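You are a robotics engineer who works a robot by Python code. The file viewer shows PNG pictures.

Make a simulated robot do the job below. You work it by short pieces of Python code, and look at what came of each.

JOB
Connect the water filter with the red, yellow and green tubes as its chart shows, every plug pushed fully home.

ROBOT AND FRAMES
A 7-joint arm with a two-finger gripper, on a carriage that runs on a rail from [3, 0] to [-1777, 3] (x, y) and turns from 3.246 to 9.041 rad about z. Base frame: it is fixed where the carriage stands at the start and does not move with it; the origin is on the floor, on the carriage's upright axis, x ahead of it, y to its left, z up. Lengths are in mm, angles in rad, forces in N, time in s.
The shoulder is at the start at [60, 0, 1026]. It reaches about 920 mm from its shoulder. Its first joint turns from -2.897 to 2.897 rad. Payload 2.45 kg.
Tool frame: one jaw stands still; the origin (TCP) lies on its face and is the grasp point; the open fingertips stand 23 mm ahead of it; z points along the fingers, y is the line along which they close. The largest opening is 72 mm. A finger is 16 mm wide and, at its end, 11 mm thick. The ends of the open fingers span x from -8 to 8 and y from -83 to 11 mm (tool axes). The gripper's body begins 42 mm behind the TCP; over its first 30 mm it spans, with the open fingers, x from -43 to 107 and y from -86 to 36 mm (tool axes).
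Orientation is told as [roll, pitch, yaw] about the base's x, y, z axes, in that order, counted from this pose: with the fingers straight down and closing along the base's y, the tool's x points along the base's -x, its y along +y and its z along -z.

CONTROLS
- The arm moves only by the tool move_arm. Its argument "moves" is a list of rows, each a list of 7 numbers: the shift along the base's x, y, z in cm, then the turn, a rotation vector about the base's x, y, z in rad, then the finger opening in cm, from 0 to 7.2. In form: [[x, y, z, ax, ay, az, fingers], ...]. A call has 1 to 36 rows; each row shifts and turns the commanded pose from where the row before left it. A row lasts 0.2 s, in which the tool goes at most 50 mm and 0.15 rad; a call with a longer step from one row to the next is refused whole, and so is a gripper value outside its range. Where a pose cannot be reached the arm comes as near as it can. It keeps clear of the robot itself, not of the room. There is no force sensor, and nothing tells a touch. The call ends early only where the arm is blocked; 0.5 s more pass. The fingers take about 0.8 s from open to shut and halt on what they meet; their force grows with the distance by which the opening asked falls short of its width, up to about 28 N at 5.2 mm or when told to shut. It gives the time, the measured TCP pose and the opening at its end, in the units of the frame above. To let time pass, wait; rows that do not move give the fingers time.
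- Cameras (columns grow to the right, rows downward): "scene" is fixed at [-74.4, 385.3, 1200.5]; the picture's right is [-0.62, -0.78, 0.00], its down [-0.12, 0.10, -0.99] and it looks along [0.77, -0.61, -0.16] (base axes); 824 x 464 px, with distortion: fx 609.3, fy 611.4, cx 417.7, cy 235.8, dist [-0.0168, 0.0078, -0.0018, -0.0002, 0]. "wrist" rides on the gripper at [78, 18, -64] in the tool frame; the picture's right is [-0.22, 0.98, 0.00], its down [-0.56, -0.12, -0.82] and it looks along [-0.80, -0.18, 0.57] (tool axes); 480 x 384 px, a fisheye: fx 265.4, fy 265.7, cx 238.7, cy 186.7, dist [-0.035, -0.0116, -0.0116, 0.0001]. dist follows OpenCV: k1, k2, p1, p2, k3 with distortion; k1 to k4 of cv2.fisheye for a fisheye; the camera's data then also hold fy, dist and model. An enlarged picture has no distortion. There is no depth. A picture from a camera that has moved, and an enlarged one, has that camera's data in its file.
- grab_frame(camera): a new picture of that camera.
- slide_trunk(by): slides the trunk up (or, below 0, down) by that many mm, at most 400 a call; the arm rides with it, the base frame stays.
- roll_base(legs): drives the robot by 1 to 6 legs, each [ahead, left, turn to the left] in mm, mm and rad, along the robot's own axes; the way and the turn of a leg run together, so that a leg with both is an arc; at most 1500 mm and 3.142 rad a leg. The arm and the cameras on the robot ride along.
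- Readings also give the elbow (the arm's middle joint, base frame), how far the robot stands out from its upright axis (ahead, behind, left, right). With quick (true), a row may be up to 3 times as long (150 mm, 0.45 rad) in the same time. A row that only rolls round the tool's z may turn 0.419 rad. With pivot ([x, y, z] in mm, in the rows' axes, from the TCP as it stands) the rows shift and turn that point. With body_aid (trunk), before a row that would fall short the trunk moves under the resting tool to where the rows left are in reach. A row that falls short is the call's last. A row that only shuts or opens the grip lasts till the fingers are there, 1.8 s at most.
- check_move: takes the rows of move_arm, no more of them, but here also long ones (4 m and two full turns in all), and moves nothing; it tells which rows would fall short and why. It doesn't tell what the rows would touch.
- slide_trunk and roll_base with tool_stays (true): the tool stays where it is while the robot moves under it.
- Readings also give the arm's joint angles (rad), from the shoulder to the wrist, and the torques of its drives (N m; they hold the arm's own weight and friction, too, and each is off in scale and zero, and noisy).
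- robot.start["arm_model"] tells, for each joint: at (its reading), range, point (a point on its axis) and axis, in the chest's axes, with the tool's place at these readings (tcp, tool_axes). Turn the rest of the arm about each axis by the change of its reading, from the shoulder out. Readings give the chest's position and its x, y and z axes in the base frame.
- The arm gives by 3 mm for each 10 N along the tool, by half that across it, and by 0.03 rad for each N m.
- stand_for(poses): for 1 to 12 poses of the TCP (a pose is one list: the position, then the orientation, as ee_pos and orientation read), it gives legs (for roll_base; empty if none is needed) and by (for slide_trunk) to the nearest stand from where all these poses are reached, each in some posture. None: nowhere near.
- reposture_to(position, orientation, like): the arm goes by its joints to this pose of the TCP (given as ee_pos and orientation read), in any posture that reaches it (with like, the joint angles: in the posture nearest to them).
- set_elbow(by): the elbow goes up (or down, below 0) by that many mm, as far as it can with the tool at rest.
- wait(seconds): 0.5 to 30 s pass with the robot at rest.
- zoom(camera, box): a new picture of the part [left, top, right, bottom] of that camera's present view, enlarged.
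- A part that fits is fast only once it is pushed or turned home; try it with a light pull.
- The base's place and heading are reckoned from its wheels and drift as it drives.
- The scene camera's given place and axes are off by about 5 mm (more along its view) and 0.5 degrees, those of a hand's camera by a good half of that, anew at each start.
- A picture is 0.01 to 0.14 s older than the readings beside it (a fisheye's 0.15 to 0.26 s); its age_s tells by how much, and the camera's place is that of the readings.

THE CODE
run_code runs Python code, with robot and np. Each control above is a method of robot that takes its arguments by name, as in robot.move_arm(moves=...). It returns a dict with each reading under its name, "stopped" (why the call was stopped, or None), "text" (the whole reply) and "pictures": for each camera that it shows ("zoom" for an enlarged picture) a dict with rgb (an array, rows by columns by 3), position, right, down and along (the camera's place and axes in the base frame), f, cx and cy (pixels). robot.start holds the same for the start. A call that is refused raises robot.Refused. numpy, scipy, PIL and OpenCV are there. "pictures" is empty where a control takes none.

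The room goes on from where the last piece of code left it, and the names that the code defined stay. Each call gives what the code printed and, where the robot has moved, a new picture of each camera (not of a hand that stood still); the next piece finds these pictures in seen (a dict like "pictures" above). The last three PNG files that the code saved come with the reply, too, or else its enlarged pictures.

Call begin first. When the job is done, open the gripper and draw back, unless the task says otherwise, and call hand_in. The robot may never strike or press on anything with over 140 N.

Request:
begin()

```text
The code runs in /workdir/runs/start0.
time_s: 0.0
ee_pos: [228.8, -373.5, 1211.7]
orientation: [-0.001, 0.001, 0.001]
width: 72.0
joint angles: [0.375, 0.176, -0.906, 1.663, -0.351, 1.641, -1.792]
joint torques: [0.49, -11.01, 0.59, -8.35, 0.16, -0.19, 0.13]
elbow: [137.0, -60.9, 1423.1]
trunk travel left (down, up): [-509.0, 81.0]
robot x, y, heading: [-1.3, 1.7, 0.001]
stands out: [287.0, 1988.0, 219.0, 460.0]
chest position: [-0.4, -0.1, 1026.3]
chest axes: [[1.0, 0.0, 0.0], [0.0, 1.0, 0.0], [0.0, 0.0, 1.0]]
at 0 s; pictures: scene, wrist
```

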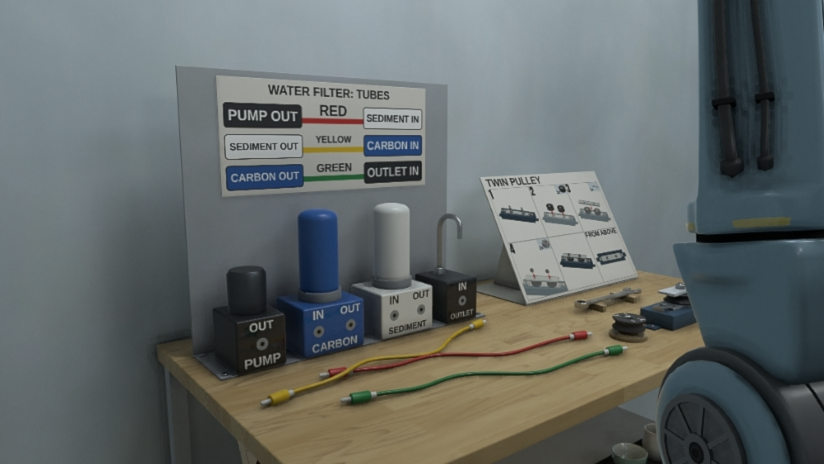

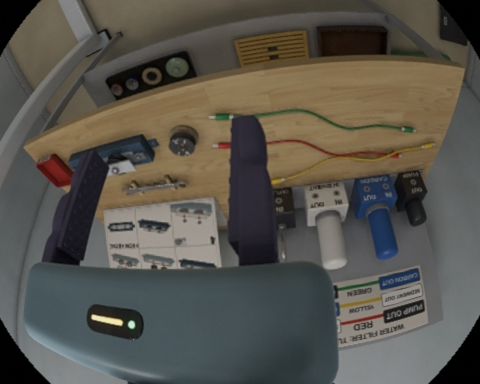

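```python
import json
for k,v in robot.start.items():
    if k!='pictures': print(k,v)
for k,v in robot.start['pictures'].items():
    print(k,{a:b for a,b in v.items() if a!='rgb'})
z=robot.zoom(camera='scene',box=[190,180,500,400])
z2=robot.zoom(camera='scene',box=[240,300,440,420])
z3=robot.zoom(camera='scene',box=[440,290,640,410])
print({a:b for a,b in z['pictures']['zoom'].items() if a!='rgb'}, z['pictures']['zoom']['rgb'].shape)
```

```text
stopped None
text time_s: 0.0
ee_pos: [228.8, -373.5, 1211.7]
orientation: [-0.001, 0.001, 0.001]
width: 72.0
joint angles: [0.375, 0.176, -0.906, 1.663, -0.351, 1.641, -1.792]
joint torques: [0.49, -11.01, 0.59, -8.35, 0.16, -0.19, 0.13]
elbow: [137.0, -60.9, 1423.1]
trunk travel left (down, up): [-509.0, 81.0]
robot x, y, heading: [-1.3, 1.7, 0.001]
stands out: [287.0, 1988.0, 219.0, 460.0]
chest position: [-0.4, -0.1, 1026.3]
chest axes: [[1.0, 0.0, 0.0], [0.0, 1.0, 0.0], [0.0, 0.0, 1.0]]
time_s 0.0
ee_pos [228.8, -373.5, 1211.7]
orientation [-0.001, 0.001, 0.001]
width 72.0
joint angles [0.375, 0.176, -0.906, 1.663, -0.351, 1.641, -1.792]
joint torques [0.49, -11.01, 0.59, -8.35, 0.16, -0.19, 0.13]
elbow [137.0, -60.9, 1423.1]
trunk travel left (down, up) [-509.0, 81.0]
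robot x, y, heading [-1.3, 1.7, 0.001]
stands out [287.0, 1988.0, 219.0, 460.0]
chest position [-0.4, -0.1, 1026.3]
chest axes [[1.0, 0.0, 0.0], [0.0, 1.0, 0.0], [0.0, 0.0, 1.0]]
arm_model {'at': [0.37455, 0.1761, -0.90513, 1.6626, -0.35116, 1.64043, -1.79245], 'range': [[-2.86234, 2.86234], [-1.46608, 2.05949], [-2.56563, 2.56563], [0.03491, 2.56563], [-2.86234, 2.86234], [-2.86234, 2.86234], [-3.00197, 3.00197]], 'point': [[60.0, 0.0, -168.4], [60.0, 0.0, 0.0], [79.8, -7.8, 119.9], [136.8, -62.5, 395.5], [171.2, -166.3, 412.1], [228.9, -374.5, 368.5], [228.9, -374.5, 298.5]], 'axis': [[0.0, 0.0, -1.0], [0.3658, 0.9307, 0.0], [0.163, -0.0641, 0.9845], [0.9466, 0.2915, -0.1377], [0.262, -0.9445, -0.1979], [0.8448, -0.1904, -0.5001], [0.0, -0.0001, -1.0]], 'slides': [False, False, False, False, False, False, False], 'tcp': [228.9, -374.5, 186.9], 'tool_axes': [[-1.0, 0.0, 0.0], [0.0, 1.0, -0.0001], [0.0, -0.0001, -1.0]]}
scene {'position': array([ -74.4,  385.3, 1200.5]), 'right': array([-0.6208, -0.784 ,  0.    ]), 'down': array([-0.123 ,  0.0974, -0.9876]), 'along': array([ 0.7743, -0.6131, -0.1569]), 'f': 609.3, 'cx': 417.7, 'cy': 235.8, 'fy': 611.4, 'dist': array([-0.0168,  0.0078, -0.0018, -0.0002,  0.    ]), 'model': 'radial', 'age_s': 0.13}
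wrist {'position': array([ 149.6, -356.8, 1277. ]), 'right': array([2.168e-01, 9.762e-01, 3.000e-04]), 'down': array([ 0.5603, -0.1247,  0.8188]), 'along': array([ 0.7994, -0.1774, -0.5741]), 'f': 265.4, 'cx': 238.7, 'cy': 186.7, 'fy': 265.7, 'dist': array([-0.035 , -0.0116, -0.0116,  0.0001]), 'model': 'fisheye', 'age_s': 0.249}
{'position': array([ -74.4,  385.3, 1200.5]), 'right': array([-0.6208, -0.784 ,  0.    ]), 'down': array([-0.123 ,  0.0974, -0.9876]), 'along': array([ 0.7743, -0.6131, -0.1569]), 'f': 1272.8, 'cx': 564.6, 'cy': 116.1, 'age_s': 0.13} (460, 824, 3)
at 0 s; pictures: 002_zoom.png, 003_zoom.png, 004_zoom.png
```

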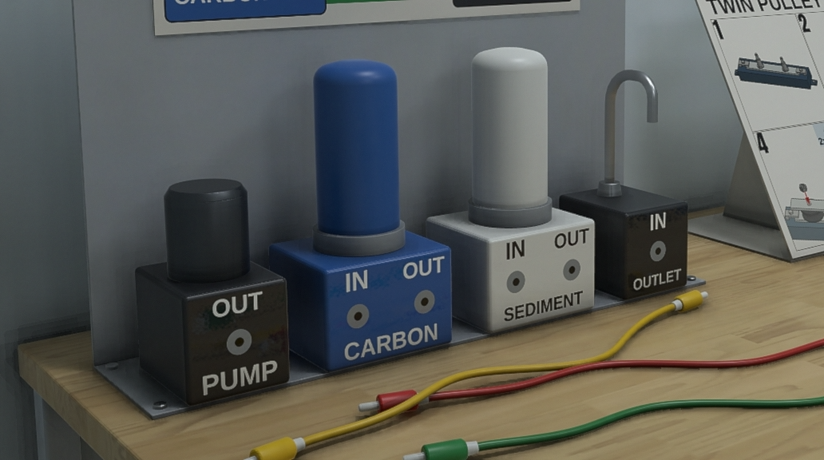

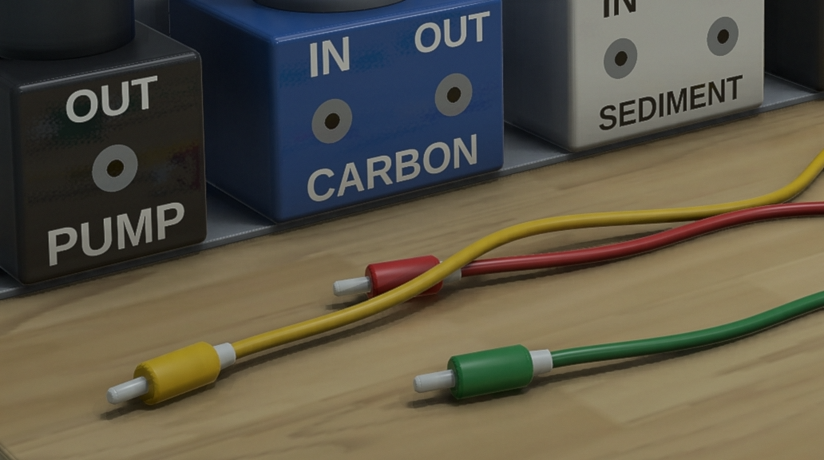

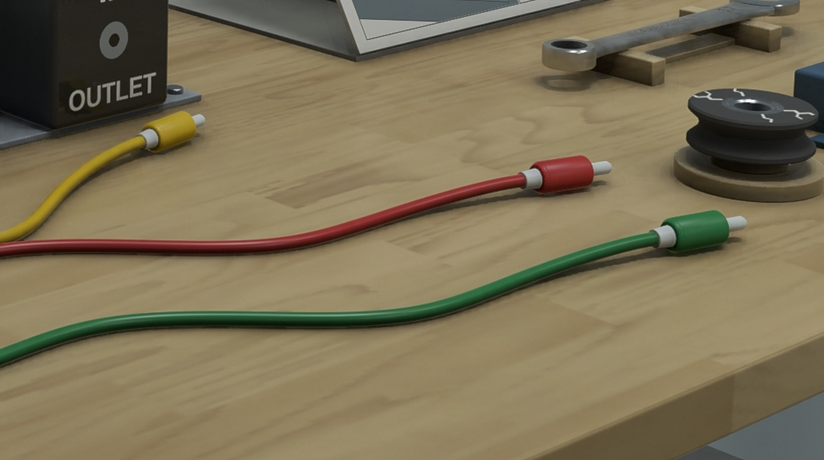

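```python
import cv2, numpy as np
from scipy.spatial.transform import Rotation as Rot
from PIL import Image
np.set_printoptions(precision=3,suppress=True,linewidth=150)
def ray(cam,u,v):
    fx=cam['f']; fy=cam.get('fy',fx)
    K=np.array([[fx,0,cam['cx']],[0,fy,cam['cy']],[0,0,1.]])
    p=np.array([[[u,v]]],float)
    m=cam.get('model')
    if m=='fisheye': q=cv2.fisheye.undistortPoints(p,K,np.array(cam['dist'],float))[0,0]
    elif m=='radial': q=cv2.undistortPoints(p,K,np.array(cam['dist'],float))[0,0]
    else: q=[(u-cam['cx'])/fx,(v-cam['cy'])/fy]
    d=q[0]*np.array(cam['right'])+q[1]*np.array(cam['down'])+np.array(cam['along'])
    return np.array(cam['position'],float),d/np.linalg.norm(d)
def proj(cam,P):
    P=np.atleast_2d(np.array(P,float))-cam['position']
    X=np.stack([P@cam['right'],P@cam['down'],P@cam['along']],1)
    fx=cam['f']; fy=cam.get('fy',fx)
    K=np.array([[fx,0,cam['cx']],[0,fy,cam['cy']],[0,0,1.]])
    m=cam.get('model')
    if m=='fisheye': return cv2.fisheye.projectPoints(X[None],np.zeros(3),np.zeros(3),K,np.array(cam['dist'],float))[0].reshape(-1,2)
    if m=='radial': return cv2.projectPoints(X,np.zeros(3),np.zeros(3),K,np.array(cam['dist'],float))[0].reshape(-1,2)
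    return np.stack([X[:,0]/X[:,2]*fx+cam['cx'],X[:,1]/X[:,2]*fy+cam['cy']],1)
def tri(rays):
    A=np.zeros((3,3));b=np.zeros(3)
    for o,d in rays:
        M=np.eye(3)-np.outer(d,d);A+=M;b+=M@o
    P=np.linalg.solve(A,b)
    return P,[round(float(np.linalg.norm(np.cross(P-o,d))),2) for o,d in rays]
def onplane(r,ax,val):
    o,d=r; return o+d*(val-o[ax])/d[ax]
S0=robot.start['pictures']['scene'];W0=robot.start['pictures']['wrist']
ZA=z['pictures']['zoom'];ZB=z2['pictures']['zoom'];ZC=z3['pictures']['zoom']
for nm,s,w in [('green L',(359,398),(408,129)),('green R',(614,350),(223,117)),('red R',(579,335),(225,146)),('yel L',(279,397),(427,146)),('yel R',(478,324),(277,181)),('pump',(262,344),(411,188)),('cin',(319,331),(385,190))]:
    print(nm,tri([ray(S0,*s),ray(W0,*w)]))
a=robot.zoom(camera='scene',box=[205,65,435,205])
b=robot.zoom(camera='wrist',box=[260,90,460,250])
```

```text
green L (array([581.52 , -32.469, 858.549]), [1.34, 1.34])
green R (array([ 479.818, -464.005,  859.188]), [2.99, 2.99])
red R (array([ 562.813, -481.364,  860.175]), [2.95, 2.95])
yel L (array([648.339,  52.386, 861.067]), [2.54, 2.54])
yel R (array([ 715.007, -380.364,  864.004]), [3.66, 3.66])
pump (array([777.117,  19.475, 899.364]), [8.88, 8.88])
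cin (array([767.23 , -74.839, 901.278]), [6.37, 6.37])
at 0 s; pictures: 005_zoom.png, 006_zoom.png
```

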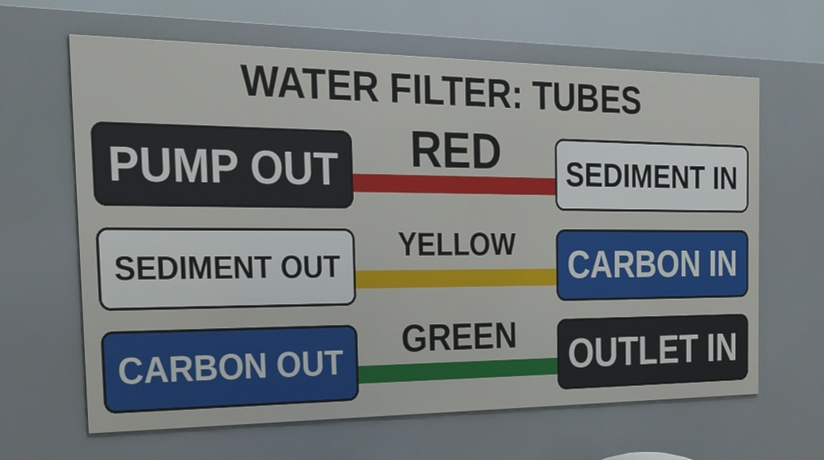

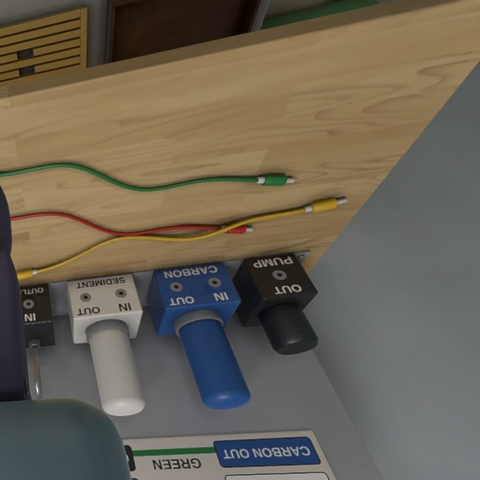

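```python
R0=np.diag([-1.,1,-1])
def Rof(o): return Rot.from_euler('xyz',o).as_matrix()@R0
def oof(R): return Rot.from_matrix(R@R0).as_euler('xyz')
def RT(yaw_deg,tilt_deg,roll_deg=0): return Rof([np.radians(roll_deg),-np.radians(tilt_deg),np.radians(yaw_deg)])
class St: pass
st=St(); st.p=np.array(robot.start['ee_pos'],float); st.R=Rof([0,0,0]); st.w=72.; st.last=robot.start
def rows_to(p0,Ra,p1,Rb,w,step=35,astep=0.11,off=None):
    rv=Rot.from_matrix(Rb@Ra.T).as_rotvec(); d=np.array(p1,float)-p0
    n=max(1,int(np.ceil(max(np.linalg.norm(d)/step,np.linalg.norm(rv)/astep))))
    return [list(d/n/10)+list(rv/n)+[w/10] for _ in range(n)]
def rep(r):
    print('t',r['time_s'],'pos',r['ee_pos'],'ori',np.degrees(r['orientation']).round(1),'w',r['width'],'stop',r['stopped'],'| err',(np.array(r['ee_pos'])-st.p).round(1),np.degrees(Rot.from_matrix(Rof(r['orientation'])@st.R.T).as_rotvec()).round(2))
def go(p=None,R=None,w=None,step=35,astep=0.11,quiet=False,check=True):
    p=st.p if p is None else np.array(p,float); R=st.R if R is None else R; w=st.w if w is None else w
    rows=rows_to(st.p,st.R,p,R,w,step,astep)
    rows=[[float(x) for x in r] for r in rows]
    while rows:
        r=robot.move_arm(moves=rows[:36]); rows=rows[36:]
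        if r['stopped']: break
    st.p=p.copy();st.R=R.copy();st.w=w;st.last=r
    if not quiet or r['stopped']: rep(r)
    if r['stopped']:
        print(r['text']); st.p=np.array(r['ee_pos'],float); st.R=Rof(r['orientation'])
        raise RuntimeError('stopped')
    return r
def chk(ways,w=None):
    p0,Ra=st.p,st.R; rows=[]
    for p,R in ways:
        p=np.array(p,float)
        rows.append([float(x) for x in list((p-p0)/10)+list(Rot.from_matrix(R@Ra.T).as_rotvec())+[st.w/10]]); p0,Ra=p,R
    r=robot.check_move(moves=rows); print(r['text']); return r
chk([((560,-200,1120),RT(0,0)),((680,-350,950),RT(0,25)),((750,-350,915),RT(0,25)),((750,20,915),RT(0,25))])
r=go((520,-200,1100),RT(0,0))
print(r['text'])
```

```text
every row is in reach
t 2.7 pos [520.8, -200.1, 1100.5] ori [-0.1  0.2  0.1] w 72.0 stop None | err [ 0.8 -0.1  0.5] [-0.06  0.17  0.06]
time_s: 2.7
ee_pos: [520.8, -200.1, 1100.5]
orientation: [-0.001, 0.003, 0.001]
width: 72.0
joint angles: [-0.058, 0.473, -0.672, 1.604, -0.086, 1.391, -1.079]
joint torques: [0.8, -18.6, -0.89, -7.5, 0.19, -0.28, 0.11]
elbow: [272.4, -13.2, 1374.5]
joints allow a turn about the tool's z of: [5.585, -2.269]
trunk travel left (down, up): [-509.0, 81.0]
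robot x, y, heading: [-1.4, 1.7, 0.001]
stands out: [586.0, 1988.0, 218.0, 286.0]
chest position: [-0.6, -0.1, 1026.4]
chest axes: [[1.0, 0.0, 0.0002], [0.0, 1.0, 0.0001], [-0.0002, -0.0001, 1.0]]
at 3 s; pictures: scene, wrist
```

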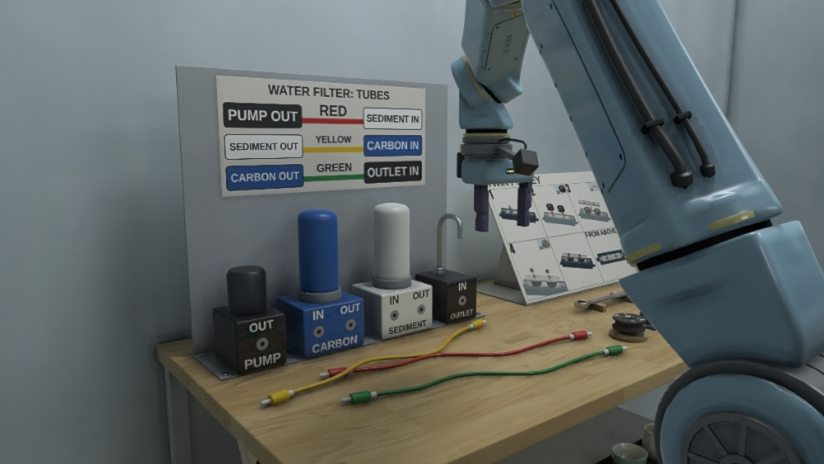

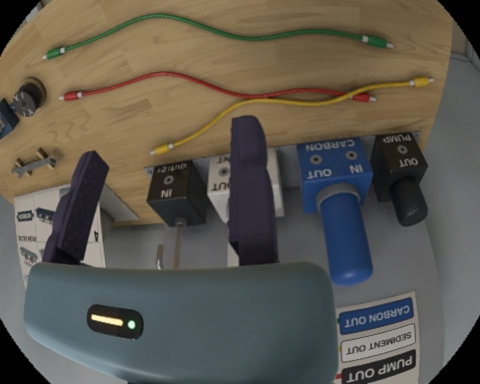

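```python
V={}
def zm(cam,box,name=None):
    r=robot.zoom(camera=cam,box=[int(round(b)) for b in box]); c=r['pictures']['zoom']
    c['ee']=np.array(r['ee_pos']) if 'ee_pos' in r else np.array(st.last['ee_pos']); c['ori']=np.array(r['orientation']) if 'orientation' in r else np.array(st.last['orientation'])
    if name: V[name]=c
    return c
V['w1']=seen['wrist']
zm('scene',[420,110,600,240],'g1')
zm('wrist',[290,20,450,180],'w1a')
zm('wrist',[30,20,250,210],'w1b')
print(robot.zoom.__doc__)
```

```text
None
at 3 s; pictures: 010_zoom.png, 011_zoom.png, 012_zoom.png
```

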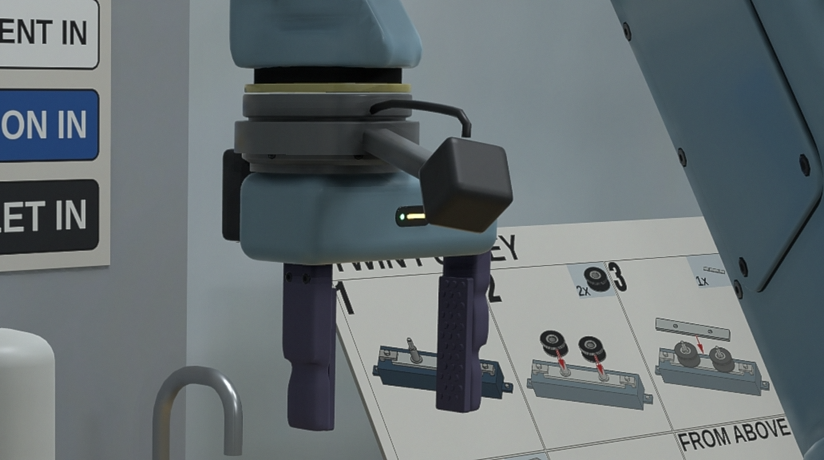

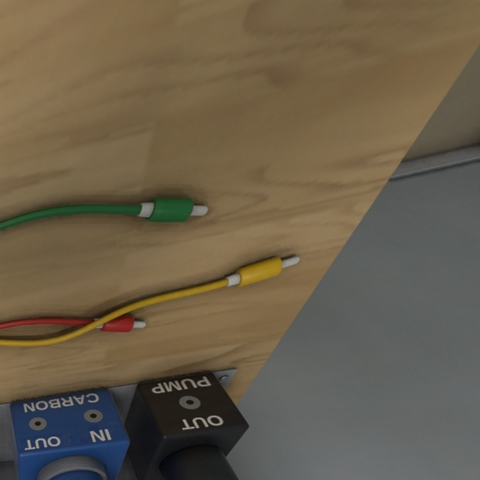

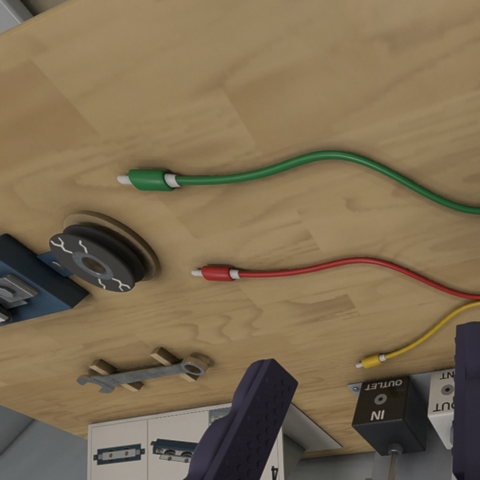

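```python
def keep(name,r=None):
    r=r or st.last
    c=dict(robot.grab_frame(camera='wrist')['pictures']['wrist']); c['ee']=np.array(r['ee_pos']); c['ori']=np.array(r['orientation']); V[name]=c; return c
def zat(cam,P,half,name=None):
    base=S0 if cam=='scene' else robot.grab_frame(camera='wrist')['pictures']['wrist']
    u,v=proj(base,P)[0]
    H,Wd=base['rgb'].shape[:2]
    hx=half*(824/460 if cam=='scene' else 1); hy=half
    u=min(max(u,hx),Wd-hx); v=min(max(v,hy),H-hy)
    return zm(cam,[u-hx,v-hy,u+hx,v+hy],name)
r=go((650,-60,970),RT(0,25))
keep('w2')
zat('wrist',(770,-50,900),110,'w2a')
```

```text
t 4.6 pos [650.4, -60.1, 972.4] ori [ -0.1 -25.   -0.2] w 72.0 stop None | err [ 0.4 -0.1  2.4] [-0.1  -0.04 -0.22]
at 5 s; pictures: scene, wrist, 016_zoom.png
```

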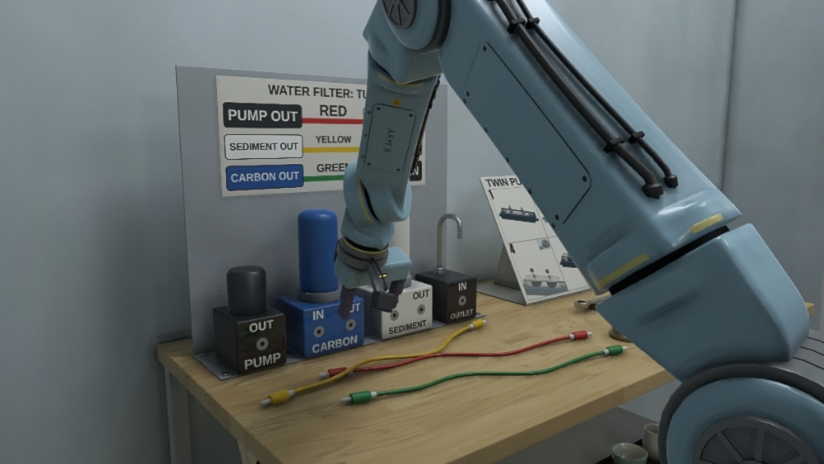

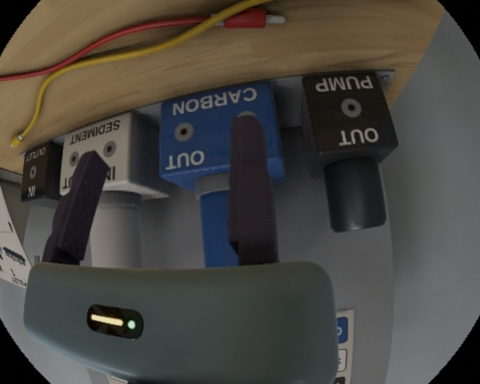

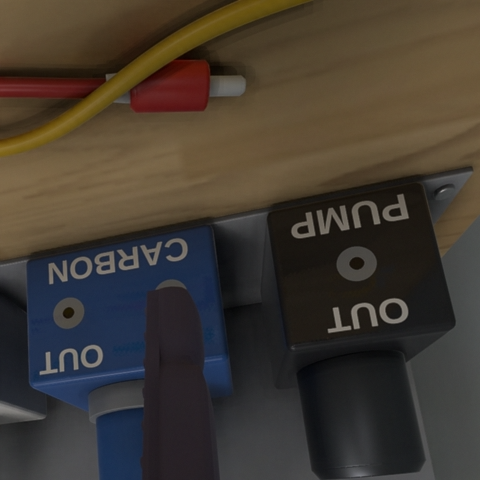

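```python
c=V['w2a'];print({a:b for a,b in c.items() if a!='rgb'}); print({a:b for a,b in V['w2'].items() if a!='rgb'})
for nm,a,b in [('pump',(356,264),(115,168)),('cout',(68,313),(453,94))]:
    print(nm,tri([ray(V['w2a'],*a),ray(ZB,*b)]))
for nm,a,b in [('pump',(356,264),(190,402)),('cout',(68,313),(38,424))]:
    print(nm,tri([ray(V['w2a'],*a),ray(V['w1a'],*b)]))
for nm,a,b in [('sin',(103,153),(394,315)),('sout',(74,159),(422,309)),('outlet',(32,172),(462,301))]:
    print(nm,tri([ray(V['w2'],*a),ray(S0,*b)]))
```

```text
{'position': array([551.4, -42.7, 996.9]), 'right': array([0.201, 0.975, 0.091]), 'down': array([ 0.158, -0.124,  0.98 ]), 'along': array([ 0.967, -0.182, -0.179]), 'f': 419.2, 'cx': 157.8, 'cy': 402.1, 'age_s': 0.233, 'ee': array([650.4, -60.1, 972.4]), 'ori': array([-0.002, -0.437, -0.003])}
{'position': array([551.4, -42.7, 996.9]), 'right': array([0.201, 0.975, 0.091]), 'down': array([ 0.158, -0.124,  0.98 ]), 'along': array([ 0.967, -0.182, -0.179]), 'f': 265.4, 'cx': 238.7, 'cy': 186.7, 'fy': 265.7, 'dist': array([-0.035, -0.012, -0.012,  0.   ]), 'model': 'fisheye', 'age_s': 0.233, 'ee': array([650.4, -60.1, 972.4]), 'ori': array([-0.002, -0.437, -0.003])}
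pump (array([760.746,  23.57 , 898.925]), [2.6, 2.6])
cout (array([ 753.734, -127.278,  901.504]), [2.87, 2.87])
pump (array([769.463,  26.496, 897.985]), [0.27, 0.27])
cout (array([ 768.799, -131.049,  898.722]), [1.22, 1.22])
sin (array([ 772.203, -233.256,  895.28 ]), [3.62, 3.62])
sout (array([ 800.915, -318.335,  881.962]), [0.5, 0.5])
outlet (array([ 773.129, -395.508,  892.071]), [1.99, 1.99])
at 5 s; pictures: none, as the robot has not moved
```

```python
a=zat('wrist',(769,26,898),20,'w2p')
b=zat('wrist',(769,-131,898),20,'w2c')
c=zat('scene',(769,26,898),20,'sp')
for x in (a,b,c): print(x['f'],x['cx'],x['cy'])
```

```text
1790.6 -618.7 843.0
1790.6 618.7 625.6
6932.4 2232.8 -978.5
at 5 s; pictures: 019_zoom.png, 021_zoom.png, 022_zoom.png
```

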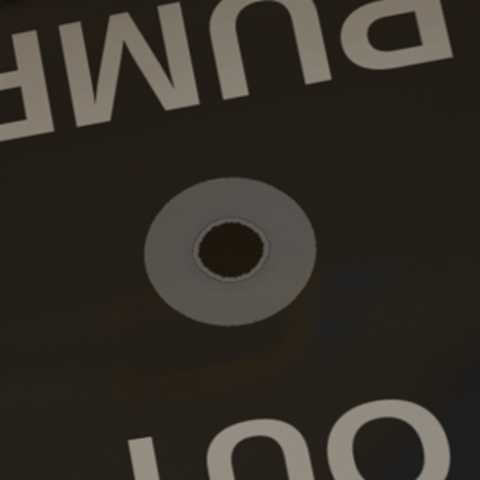

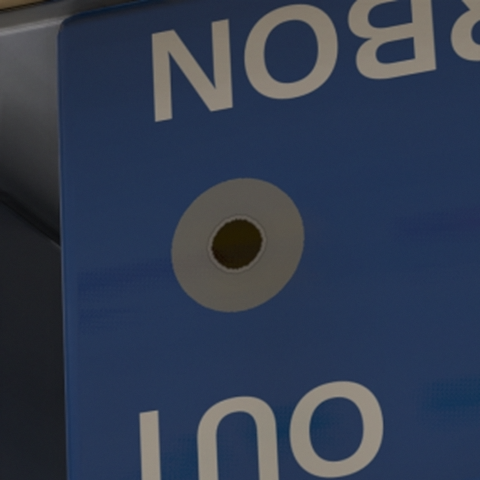

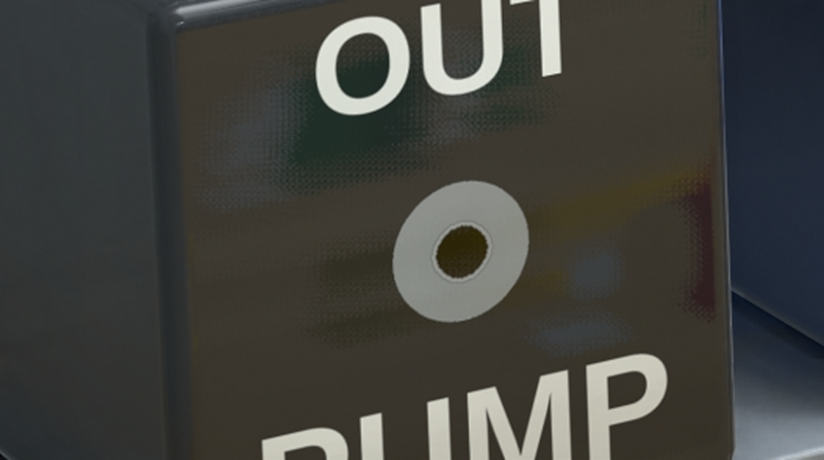

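```python
def rectify(c,P,e1,e2,half,res):
    g=np.arange(-half,half+1e-9,res); A,B=np.meshgrid(g,g)
    X=np.array(P)[None]+A.reshape(-1,1)*np.array(e1)+B.reshape(-1,1)*np.array(e2)
    uv=proj(c,X).astype(np.float32).reshape(len(g),len(g),2)
    return cv2.remap(np.ascontiguousarray(c['rgb']),uv[...,0],uv[...,1],cv2.INTER_LINEAR,borderValue=(128,0,128)),g
E1=np.array([0,-1.,0]);E2=np.array([0,0,-1.])
from scipy.ndimage import map_coordinates
def findport(c,P,half=24,res=0.15):
    im,g=rectify(c,P,E1,E2,half,res); f=im.astype(np.float32); gr=f.mean(2)
    n=int(9/res); yy,xx=np.mgrid[-n:n+1,-n:n+1]*res; rr=np.hypot(xx,yy)
    ki=(rr<2.8).astype(np.float32); ki/=ki.sum(); ko=((rr>4.8)&(rr<8.2)).astype(np.float32); ko/=ko.sum()
    mi=cv2.filter2D(gr,-1,ki); mo=cv2.filter2D(gr,-1,ko); so=np.sqrt(np.maximum(cv2.filter2D(gr*gr,-1,ko)-mo*mo,0))
    sc=(mo-mi)/(so+3); j,i=np.unravel_index(sc.argmax(),sc.shape); cx,cy=g[i],g[j]
    th=np.linspace(0,2*np.pi,90,endpoint=False); out=[]
    for (r0,r1) in [(7.6,11.8),(7.9,11.4)]:
        rs=np.arange(r0,r1,0.05)
        X=(cx+np.cos(th)[:,None]*rs-g[0])/res; Y=(cy+np.sin(th)[:,None]*rs-g[0])/res
        pr=np.stack([map_coordinates(cv2.GaussianBlur(f[...,k],(0,0),1.2),[Y,X],order=1) for k in range(3)],-1)
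        d=np.linalg.norm(pr[:,6:]-pr[:,:-6],axis=2); k=d.argmax(1); re=rs[k+3]
        Am=np.stack([np.ones_like(th),np.cos(th),np.sin(th),np.cos(2*th),np.sin(2*th)],1); m=np.ones(len(th),bool)
        for it in range(5):
            co=np.linalg.lstsq(Am[m],re[m],rcond=None)[0]; e=re-Am@co; m=np.abs(e)<max(0.15,2*np.median(np.abs(e))*1.5)
        cx+=co[1];cy+=co[2]
    Q=np.array(P)+cx*E1+cy*E2
    return dict(Q=Q,uv=proj(c,Q)[0],score=float(sc.max()),r=co[0],rms=float(e[m].std()),n=int(m.sum()),im=im,ell=co[3:])
ports={'pump':np.array([769,26,898.]),'cin':np.array([769,-76,898.]),'cout':np.array([769,-131,898.]),'sin':np.array([769,-232,898.]),'sout':np.array([769,-287,898.]),'outlet':np.array([769,-390,898.])}
obs=[]
def survey(names,cam='wrist',half=22,show=True,tag=''):
    ims=[]
    for nm in names:
        c=zat(cam,ports[nm],half); d=findport(c,ports[nm])
        ok=d['score']>4 and d['n']>65 and d['rms']<0.15
        print(nm,d['Q'].round(2),'sc %.1f r %.2f rms %.2f n %d'%(d['score'],d['r'],d['rms'],d['n']),d['ell'].round(2),ok)
        if ok: obs.append(dict(nm=nm,cam=cam,c={k:v for k,v in c.items() if k!='rgb'},uv=d['uv'],tag=tag,r=d['r']))
        ims.append(cv2.resize(d['im'],(160,160),interpolation=cv2.INTER_AREA))
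    return np.hstack(ims)
def sv(name,ims):
    w=max(i.shape[1] for i in ims); Image.fromarray(np.vstack([np.pad(i,((0,0),(0,w-i.shape[1]),(0,0))) for i in ims])).save(name)
i1=survey(['pump','cout','sin'],tag='a')
go((640,-110,1010),RT(0,25))
i2=survey(['pump','cin','cout','sin','sout','outlet'],tag='b')
i3=survey(['pump','cin','cout','sin','sout','outlet'],cam='scene',half=24,tag='s')
sv('m.png',[i1,i2,i3])
```

```text
pump [769.    26.32 897.75] sc 14.7 r 9.54 rms 0.03 n 90 [0.04 0.04] True
cout [ 769.   -131.69  897.37] sc 14.1 r 9.59 rms 0.03 n 90 [ 0.05 -0.03] True
sin [ 769.   -222.62  897.17] sc 13.7 r 9.60 rms 0.03 n 90 [ 0.06 -0.07] True
t 5.4 pos [642.0, -110.2, 1011.1] ori [ -0.1 -25.   -0.2] w 72.0 stop None | err [ 2.  -0.2  1.1] [-0.05 -0.04 -0.2 ]
pump [769.    24.44 895.22] sc 15.7 r 9.83 rms 0.03 n 90 [ 0.01 -0.01] True
cin [769.   -75.47 895.53] sc 15.8 r 9.81 rms 0.03 n 90 [-0.01 -0.01] True
cout [ 769.   -137.04  895.7 ] sc 16.5 r 9.79 rms 0.03 n 90 [-0.   -0.01] True
sin [ 769.   -229.07  895.99] sc 15.7 r 9.76 rms 0.03 n 90 [-0.02 -0.02] True
sout [ 769.   -290.2   896.18] sc 14.3 r 9.73 rms 0.03 n 90 [-0.02 -0.02] True
outlet [ 769.   -392.71  896.5 ] sc 13.4 r 9.72 rms 0.03 n 90 [-0.02 -0.01] True
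pump [769.    19.34 893.24] sc 21.1 r 9.59 rms 0.03 n 90 [0.03 0.  ] True
cin [769.   -78.34 892.95] sc 14.7 r 9.61 rms 0.03 n 90 [0.01 0.  ] True
cout [ 769.   -138.83  892.83] sc 14.6 r 9.62 rms 0.03 n 90 [ 0.01 -0.  ] True
sin [ 769.   -229.75  892.7 ] sc 17.8 r 9.61 rms 0.03 n 90 [ 0.03 -0.  ] True
sout [ 769.   -290.48  892.6 ] sc 18.1 r 9.61 rms 0.03 n 90 [ 0.04 -0.  ] True
outlet [ 769.   -392.65  892.35] sc 15.5 r 9.65 rms 0.03 n 90 [ 0.03 -0.  ] True
at 5 s; pictures: scene, wrist, m.png
```

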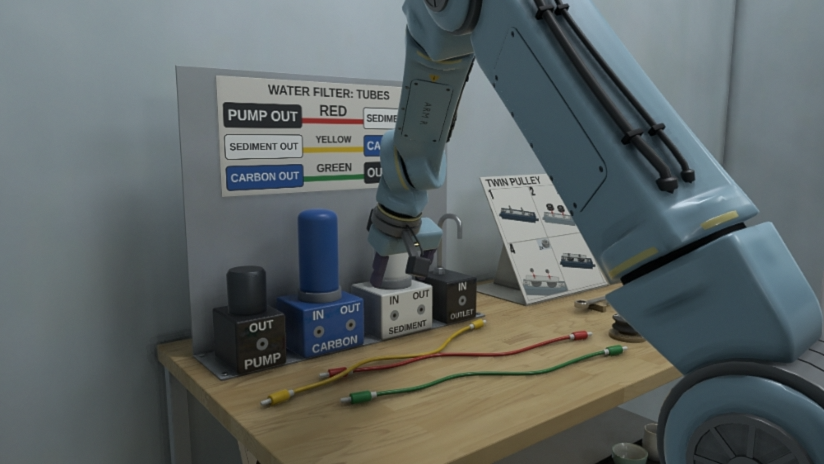

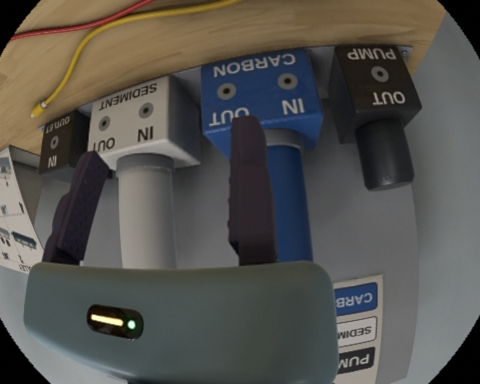

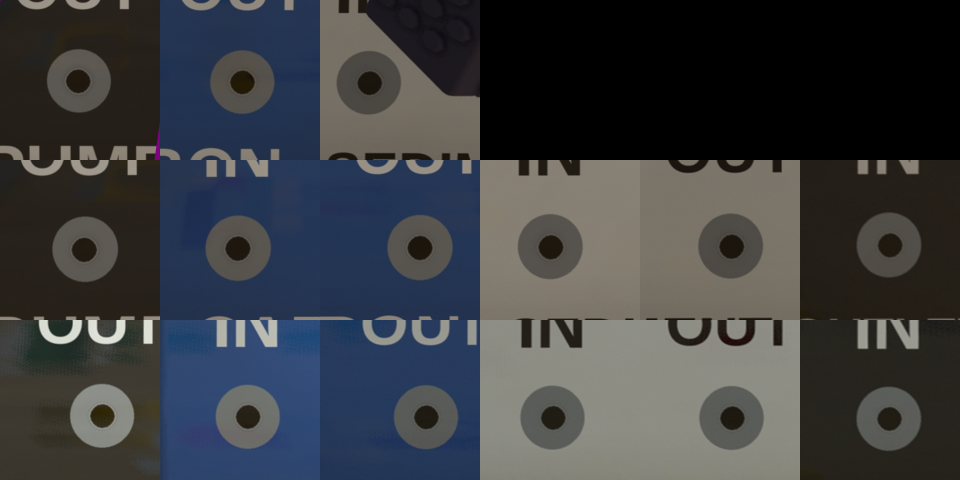

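```python
for o in obs: print(o['tag'],o['nm'],o['c']['position'],o['c']['along'],o['c']['f'],o['c']['ee'])
r=robot.wait(seconds=1); rep(r); st.last=r
i2=survey(['pump','cin','cout','sin','sout','outlet'],tag='b2')
print(obs[-1]['c'])
r=robot.zoom(camera='wrist',box=[100,100,200,200]); print(r.keys(), r['text'])
sv('m.png',[i2])
```

```text
a pump [551.4 -42.7 996.9] [ 0.967 -0.182 -0.179] 1790.6 [650.4 -60.1 972.4]
a cout [551.4 -42.7 996.9] [ 0.967 -0.182 -0.179] 1790.6 [650.4 -60.1 972.4]
a sin [551.4 -42.7 996.9] [ 0.967 -0.182 -0.179] 1790.6 [650.4 -60.1 972.4]
b pump [ 542.8  -91.  1035.6] [ 0.966 -0.183 -0.18 ] 1482.7 [ 642.  -110.2 1011.1]
b cin [ 542.8  -91.  1035.6] [ 0.966 -0.183 -0.18 ] 1790.6 [ 642.  -110.2 1011.1]
b cout [ 542.8  -91.  1035.6] [ 0.966 -0.183 -0.18 ] 1790.6 [ 642.  -110.2 1011.1]
b sin [ 542.8  -91.  1035.6] [ 0.966 -0.183 -0.18 ] 1790.6 [ 642.  -110.2 1011.1]
b sout [ 542.8  -91.  1035.6] [ 0.966 -0.183 -0.18 ] 1790.6 [ 642.  -110.2 1011.1]
b outlet [ 542.8  -91.  1035.6] [ 0.966 -0.183 -0.18 ] 1355.4 [ 642.  -110.2 1011.1]
s pump [ -74.4  385.3 1200.5] [ 0.774 -0.613 -0.157] 5803.4 [ 642.  -110.2 1011.1]
s cin [ -74.4  385.3 1200.5] [ 0.774 -0.613 -0.157] 5823.7 [ 642.  -110.2 1011.1]
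s cout [ -74.4  385.3 1200.5] [ 0.774 -0.613 -0.157] 5825.6 [ 642.  -110.2 1011.1]
s sin [ -74.4  385.3 1200.5] [ 0.774 -0.613 -0.157] 5831.2 [ 642.  -110.2 1011.1]
s sout [ -74.4  385.3 1200.5] [ 0.774 -0.613 -0.157] 5836.7 [ 642.  -110.2 1011.1]
s outlet [ -74.4  385.3 1200.5] [ 0.774 -0.613 -0.157] 5831.2 [ 642.  -110.2 1011.1]
t 6.4 pos [641.8, -110.7, 1011.4] ori [ -0.1 -25.   -0.2] w 72.0 stop None | err [ 1.8 -0.7  1.4] [-0.05 -0.04 -0.2 ]
pump [769.    26.78 893.35] sc 14.9 r 9.81 rms 0.03 n 90 [ 0.02 -0.01] True
cin [769.   -72.97 893.62] sc 15.2 r 9.80 rms 0.03 n 90 [ 0.01 -0.01] True
cout [ 769.   -134.54  893.77] sc 17.0 r 9.79 rms 0.03 n 90 [-0.   -0.01] True
sin [ 769.   -226.68  894.01] sc 15.1 r 9.76 rms 0.03 n 90 [ 0.   -0.01] True
sout [ 769.   -287.96  894.15] sc 15.0 r 9.75 rms 0.03 n 90 [-0.01 -0.02] True
outlet [ 769.   -391.01  894.31] sc 14.6 r 9.73 rms 0.03 n 90 [-0.02 -0.02] True
{'position': array([ 542.6,  -91.4, 1035.8]), 'right': array([0.202, 0.975, 0.091]), 'down': array([ 0.158, -0.124,  0.98 ]), 'along': array([ 0.966, -0.184, -0.179]), 'f': 1367.3, 'cx': 1449.0, 'cy': 537.2, 'age_s': 0.229, 'ee': array([ 641.8, -110.7, 1011.4]), 'ori': array([-0.001, -0.437, -0.003])}
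dict_keys(['stopped', 'text', '3.88 times; it has an f, cx and cy of its own', 'pictures']) 3.88 times; it has an f, cx and cy of its own
at 6 s; pictures: scene, wrist, m.png
```

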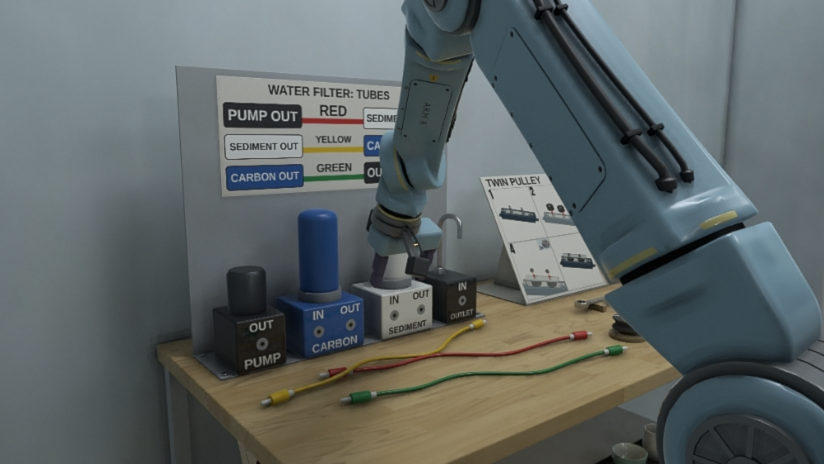

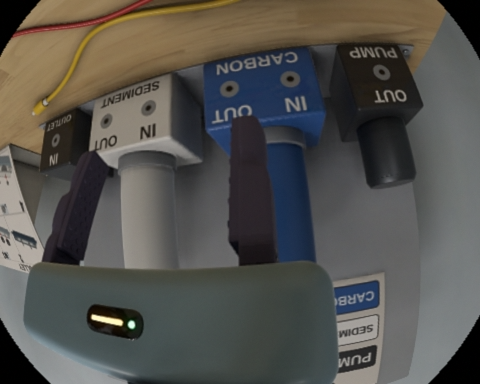

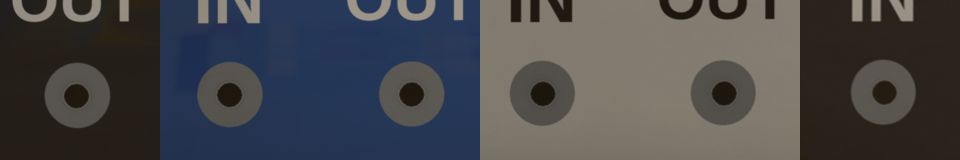

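```python
obs=[o for o in obs if o['tag'] in('b2','s')]
def settle(t=0.8,quiet=True):
    r=robot.wait(seconds=t); st.last=r
    if not quiet: rep(r)
    return r
for k,(nm,y) in enumerate(zip(ports,[26,-74,-134,-227,-288,-390])): ports[nm]=np.array([769.,y,894])
def visible(cam,P):
    u,v=proj(cam,P)[0]
    return 25<u<455 and 25<v<240 and not (215<u<290 and v>100) and not (35<u<125 and v>140) and np.hypot(u-240,v-192)<235
ims=[]
poses=[((650,-30,960),RT(0,25)),((690,-30,930),RT(0,25)),((680,-170,940),RT(0,25)),((680,-330,940),RT(0,25)),((660,-320,990),RT(25,15)),((660,-200,990),RT(-25,10)),((660,-150,980),RT(0,10,15)),((660,-150,980),RT(0,20,-15))]
for k,(p,R) in enumerate(poses):
    go(p,R,quiet=True); settle(1.0,False)
    cam=robot.grab_frame(camera='wrist')['pictures']['wrist']
    names=[n for n in ports if visible(cam,ports[n])]
    if names: ims.append(survey(names,half=28,tag='p%d'%k))
sv('m.png',ims)
```

```text
t 8.4 pos [651.8, -30.8, 958.9] ori [ -0.1 -25.   -0.2] w 72.0 stop None | err [ 1.8 -0.8 -1.1] [-0.05 -0.04 -0.2 ]
pump [769.    25.27 894.44] sc 12.1 r 9.78 rms 0.03 n 90 [ 0.02 -0.01] True
cin [769.   -74.05 894.63] sc 14.9 r 9.76 rms 0.03 n 90 [-0.   -0.01] True
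cout [ 769.   -135.31  894.75] sc 16.2 r 9.74 rms 0.03 n 90 [-0.01 -0.01] True
t 10.2 pos [691.5, -29.8, 930.6] ori [ -0.1 -25.   -0.2] w 72.0 stop None | err [1.5 0.2 0.6] [-0.1  -0.04 -0.22]
pump [769.    23.96 896.49] sc 11.9 r 9.76 rms 0.04 n 90 [ 0.01 -0.  ] True
cin [769.   -75.1  896.47] sc 15.0 r 9.74 rms 0.03 n 90 [-0.   -0.01] True
cout [ 769.   -136.28  896.43] sc 14.8 r 9.71 rms 0.03 n 90 [-0.   -0.02] True
sout [ 769.   -288.59  896.41] sc 15.9 r 9.68 rms 0.03 n 90 [-0.02 -0.03] True
t 12.7 pos [680.3, -171.1, 939.7] ori [ -0.1 -25.   -0.2] w 72.0 stop None | err [ 0.3 -1.1 -0.3] [-0.1  -0.04 -0.22]
cin [769.   -72.62 895.51] sc 13.1 r 9.86 rms 0.03 n 90 [0.01 0.  ] True
cout [ 769.   -134.53  895.76] sc 12.6 r 9.83 rms 0.03 n 90 [ 0.01 -0.01] True
sin [ 769.   -227.13  896.13] sc 14.0 r 9.81 rms 0.03 n 90 [ 0.01 -0.01] True
sout [ 769.   -288.7   896.35] sc 15.8 r 9.79 rms 0.03 n 90 [-0.   -0.02] True
t 15.2 pos [680.3, -327.7, 939.0] ori [ -0.1 -25.   -0.2] w 72.0 stop None | err [ 0.3  2.3 -1. ] [-0.05 -0.04 -0.2 ]
sin [ 769.   -221.36  895.81] sc 13.0 r 9.90 rms 0.03 n 90 [ 0.02 -0.  ] True
sout [ 769.   -283.49  895.92] sc 12.8 r 9.86 rms 0.03 n 90 [ 0.01 -0.  ] True
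outlet [ 769.   -387.62  896.11] sc 18.2 r 9.82 rms 0.03 n 90 [-0.   -0.02] True
t 17.6 pos [661.7, -319.7, 989.3] ori [  0.1 -15.1  24.6] w 72.0 stop None | err [ 1.7  0.3 -0.7] [ 0.1  -0.09 -0.35]
pump [769.    31.47 895.71] sc 10.9 r 9.83 rms 0.03 n 90 [ 0.02 -0.01] True
cin [769.   -68.4  895.62] sc 13.5 r 9.81 rms 0.03 n 90 [ 0.01 -0.  ] True
cout [ 769.   -130.05  895.55] sc 13.5 r 9.80 rms 0.03 n 90 [ 0. -0.] True
sin [ 769.   -222.42  895.43] sc 14.2 r 9.78 rms 0.03 n 90 [ 0. -0.] True
outlet [ 769.   -387.29  895.19] sc 15.4 r 9.76 rms 0.03 n 90 [ 0.   -0.01] True
t 20.6 pos [661.5, -201.1, 989.4] ori [ -0.1 -10.2 -24.8] w 72.0 stop None | err [ 1.5 -1.1 -0.6] [-0.19 -0.13  0.23]
cin [769.   -69.92 893.62] sc 13.5 r 9.85 rms 0.03 n 90 [ 0.02 -0.02] True
cout [ 769.   -131.77  893.97] sc 13.1 r 9.81 rms 0.03 n 90 [ 0.01 -0.02] True
outlet [ 769.   -388.11  895.44] sc 12.9 r 9.71 rms 0.04 n 90 [-0.02 -0.04] True
t 22.9 pos [658.8, -151.0, 980.0] ori [ 15.  -10.    0.1] w 72.0 stop None | err [-1.2 -1.   0. ] [ 0.01 -0.03  0.12]
pump [769.    26.78 893.49] sc 15.4 r 9.79 rms 0.03 n 90 [0.03 0.01] True
cin [769.   -72.71 893.72] sc 14.0 r 9.76 rms 0.03 n 90 [0.02 0.  ] True
sin [ 769.   -233.72  915.48] sc 16.8 r 8.91 rms 0.11 n 57 [-0.41  0.25] False
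t 25.5 pos [659.8, -151.6, 979.6] ori [-15.1 -20.1   0.1] w 72.0 stop None | err [-0.2 -1.6 -0.4] [-0.06 -0.11  0.09]
cin [769.   -71.62 895.44] sc 16.2 r 9.81 rms 0.03 n 90 [ 0.01 -0.  ] True
cout [ 769.   -133.21  895.55] sc 16.1 r 9.80 rms 0.03 n 90 [ 0.   -0.01] True
sin [ 769.   -225.44  895.6 ] sc 15.0 r 9.77 rms 0.03 n 90 [-0.01 -0.01] True
sout [ 769.   -286.76  895.65] sc 15.5 r 9.75 rms 0.03 n 90 [ 0.   -0.02] True
outlet [ 769.   -389.83  895.65] sc 14.2 r 9.73 rms 0.03 n 90 [-0.01 -0.01] True
at 25 s; pictures: scene, wrist, m.png
```

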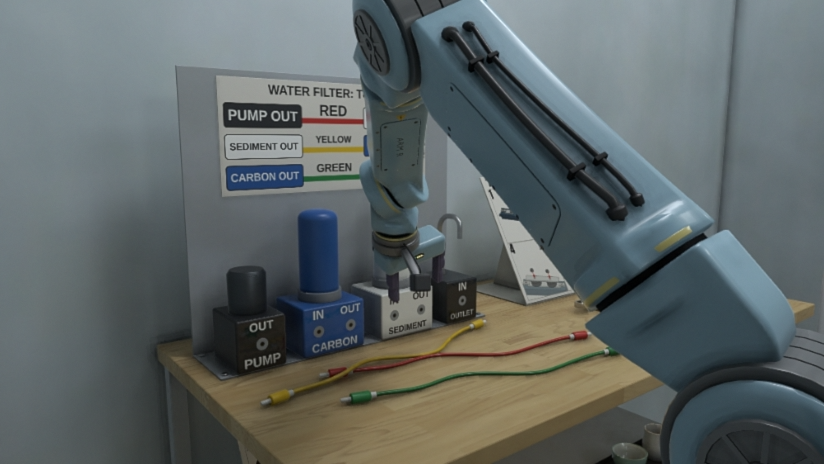

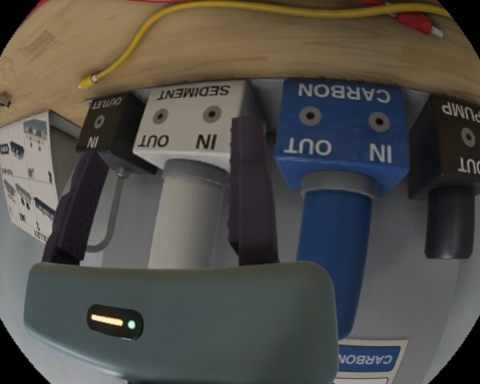

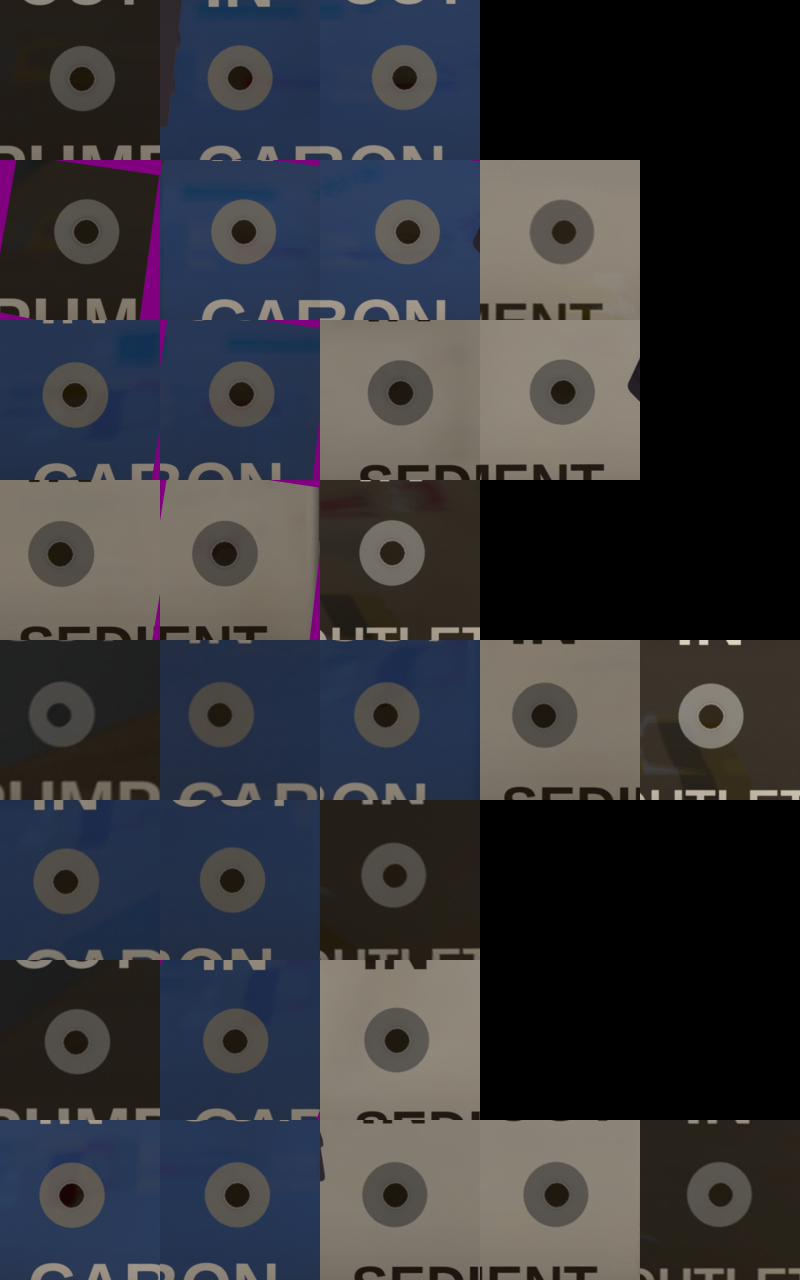

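```python
from scipy.optimize import least_squares
def corr(c,d):
    # d: shift (3, camera axes) + rotvec (3, camera axes)
    A=np.stack([c['right'],c['down'],c['along']],1); U,_,Vt=np.linalg.svd(A); A=U@Vt
    B=A@Rot.from_rotvec(d[3:]).as_matrix(); o=dict(c)
    o['position']=np.array(c['position'])+A@d[:3]; o['right'],o['down'],o['along']=B.T; return o
names=list(ports); tags=sorted({o['tag'] for o in obs if o['cam']=='wrist'})
def unpack(x):
    P={n:np.array([x[12]+x[14]*(x[15+i]+180),x[15+i],x[13]]) for i,n in enumerate(names)}
    return x[:6],x[6:12],P,{t:x[22+6*i:28+6*i] for i,t in enumerate(tags)}
def res(x,pr=False):
    dw,ds,P,pv=unpack(x); out=[]
    for o in obs:
        c=corr(o['c'],dw+pv[o['tag']]) if o['cam']=='wrist' else corr(o['c'],ds)
        oo,d=ray(c,*o['uv']); e=onplane((oo,d),0,P[o['nm']][0])-P[o['nm']]
        out+=list(e[1:]/0.06)
        if pr: print(o['tag'],o['nm'],e.round(2))
    out+=list(dw[:3]/3)+list(dw[3:]/0.005)+list(ds[:3]/6)+list(ds[3:]/0.009)+[x[21]]
    for t in tags: out+=list(pv[t][:3]/0.5)+list(pv[t][3:]/0.002)
    return np.array(out)
x0=np.r_[np.zeros(12),769,895,0,[ports[n][1] for n in names],0,np.zeros(6*len(tags))]
s=least_squares(res,x0,x_scale='jac'); DW,DS,PP,pv=unpack(s.x)
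cov=np.linalg.inv(s.jac.T@s.jac); sd=np.sqrt(np.diag(cov))
print('cost',s.cost,len(s.fun)); print('DW',DW[:3],np.degrees(DW[3:]),sd[:3],np.degrees(sd[3:6])); print('DS',DS[:3],np.degrees(DS[3:])); print(PP, s.x[14], sd[12:21])
for t in tags: print(t,pv[t][:3],np.degrees(pv[t][3:]))
```

```text
cost 17.678726085247302 149
DW [ 2.401 -1.8    2.017] [ 0.045 -0.28   0.013] [0.857 1.233 0.936] [0.136 0.112 0.07 ]
DS [-4.594  0.867 -0.672] [ 0.08   0.018 -0.089]
{'pump': array([766.459,  24.821, 895.056]), 'cin': array([766.476, -72.32 , 895.056]), 'cout': array([ 766.486, -132.507,  895.056]), 'sin': array([ 766.502, -222.909,  895.056]), 'sout': array([ 766.512, -283.253,  895.056]), 'outlet': array([ 766.53 , -384.961,  895.056])} -0.0001729279321211882 [0.832 1.225 0.003 0.885 0.835 0.819 0.801 0.801 0.855]
b2 [0.101 0.121 0.517] [-0.077  0.013 -0.004]
p0 [-0.339  0.452  0.252] [-0.099 -0.07   0.014]
p1 [ 0.028 -0.427 -0.874] [ 0.073  0.    -0.099]
p2 [ 0.859 -0.321  0.062] [0.065 0.061 0.136]
p3 [-0.174 -0.291  0.291] [ 0.04  -0.063  0.002]
p4 [0.064 0.032 0.047] [ 0.02   0.023 -0.13 ]
p5 [-0.475  0.217 -0.048] [ 0.024 -0.118  0.095]
p6 [ 0.079  0.401 -0.247] [-0.057  0.075  0.061]
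p7 [-0.077 -0.234  0.057] [ 0.018  0.034 -0.073]
at 25 s; pictures: none, as the robot has not moved
```

```python
ports={k:v.copy() for k,v in PP.items()}
def fixw(c): return corr(c,DW)
def fixs(c): return corr(c,DS)
SC=fixs(S0)
def wcam(): return fixw(robot.grab_frame(camera='wrist')['pictures']['wrist'])
def zat(cam,P,half,name=None):
    base=SC if cam=='scene' else wcam()
    u,v=proj(base,P)[0]
    H,Wd=base['rgb'].shape[:2]
    hx=half*(824/460 if cam=='scene' else 1); hy=half
    u=min(max(u,hx),Wd-hx); v=min(max(v,hy),H-hy)
    c=zm(cam,[u-hx,v-hy,u+hx,v+hy]); c=fixs(c) if cam=='scene' else fixw(c)
    if name: V[name]=c
    return c
def topmap(c,z,xr=(360,800),yr=(-580,140),res=0.7,grid=50):
    xs=np.arange(xr[1],xr[0],-res); ys=np.arange(yr[1],yr[0],-res); Y,X=np.meshgrid(ys,xs)
    Pp=np.stack([X.ravel(),Y.ravel(),np.full(X.size,z)],1)
    uv=proj(c,Pp).astype(np.float32); uv[((Pp-c['position'])@c['along'])<=0]=-1; uv=uv.reshape(*X.shape,2)
    im=cv2.remap(np.ascontiguousarray(c['rgb']),uv[...,0],uv[...,1],cv2.INTER_CUBIC)
    ov=im.copy()
    for x in np.arange(np.ceil(xr[0]/grid)*grid,xr[1],grid):
        j=int(round((xr[1]-x)/res)); cv2.line(ov,(0,j),(im.shape[1],j),(255,255,255),1)
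    for y in np.arange(np.ceil(yr[0]/grid)*grid,yr[1],grid):
        i=int(round((yr[1]-y)/res)); cv2.line(ov,(i,0),(i,im.shape[0]),(255,255,255),1)
    im=cv2.addWeighted(im,0.8,ov,0.2,0)
    for x in np.arange(np.ceil(xr[0]/grid)*grid,xr[1],grid): cv2.putText(im,str(int(x)),(2,int((xr[1]-x)/res)-2),0,0.4,(0,255,255),1)
    for y in np.arange(np.ceil(yr[0]/grid)*grid,yr[1],grid): cv2.putText(im,str(int(y)),(int((yr[1]-y)/res)+2,12),0,0.4,(0,255,255),1)
    return im
go((560,-200,1120),RT(0,-25)); settle()
c=wcam(); V['top1']=c
Image.fromarray(topmap(c,856)).save('m.png')
print(tri([ray(fixw(V['w2a']),245,85),ray(fixs(ZB),334,288)]))
```

```text
t 27.5 pos [560.9, -198.8, 1120.2] ori [-0.2 25.2  0.1] w 72.0 stop None | err [0.9 1.2 0.2] [-0.21  0.21  0.15]
(array([684.697, -25.095, 859.732]), [1.68, 1.68])
at 28 s; pictures: scene, wrist, m.png
```

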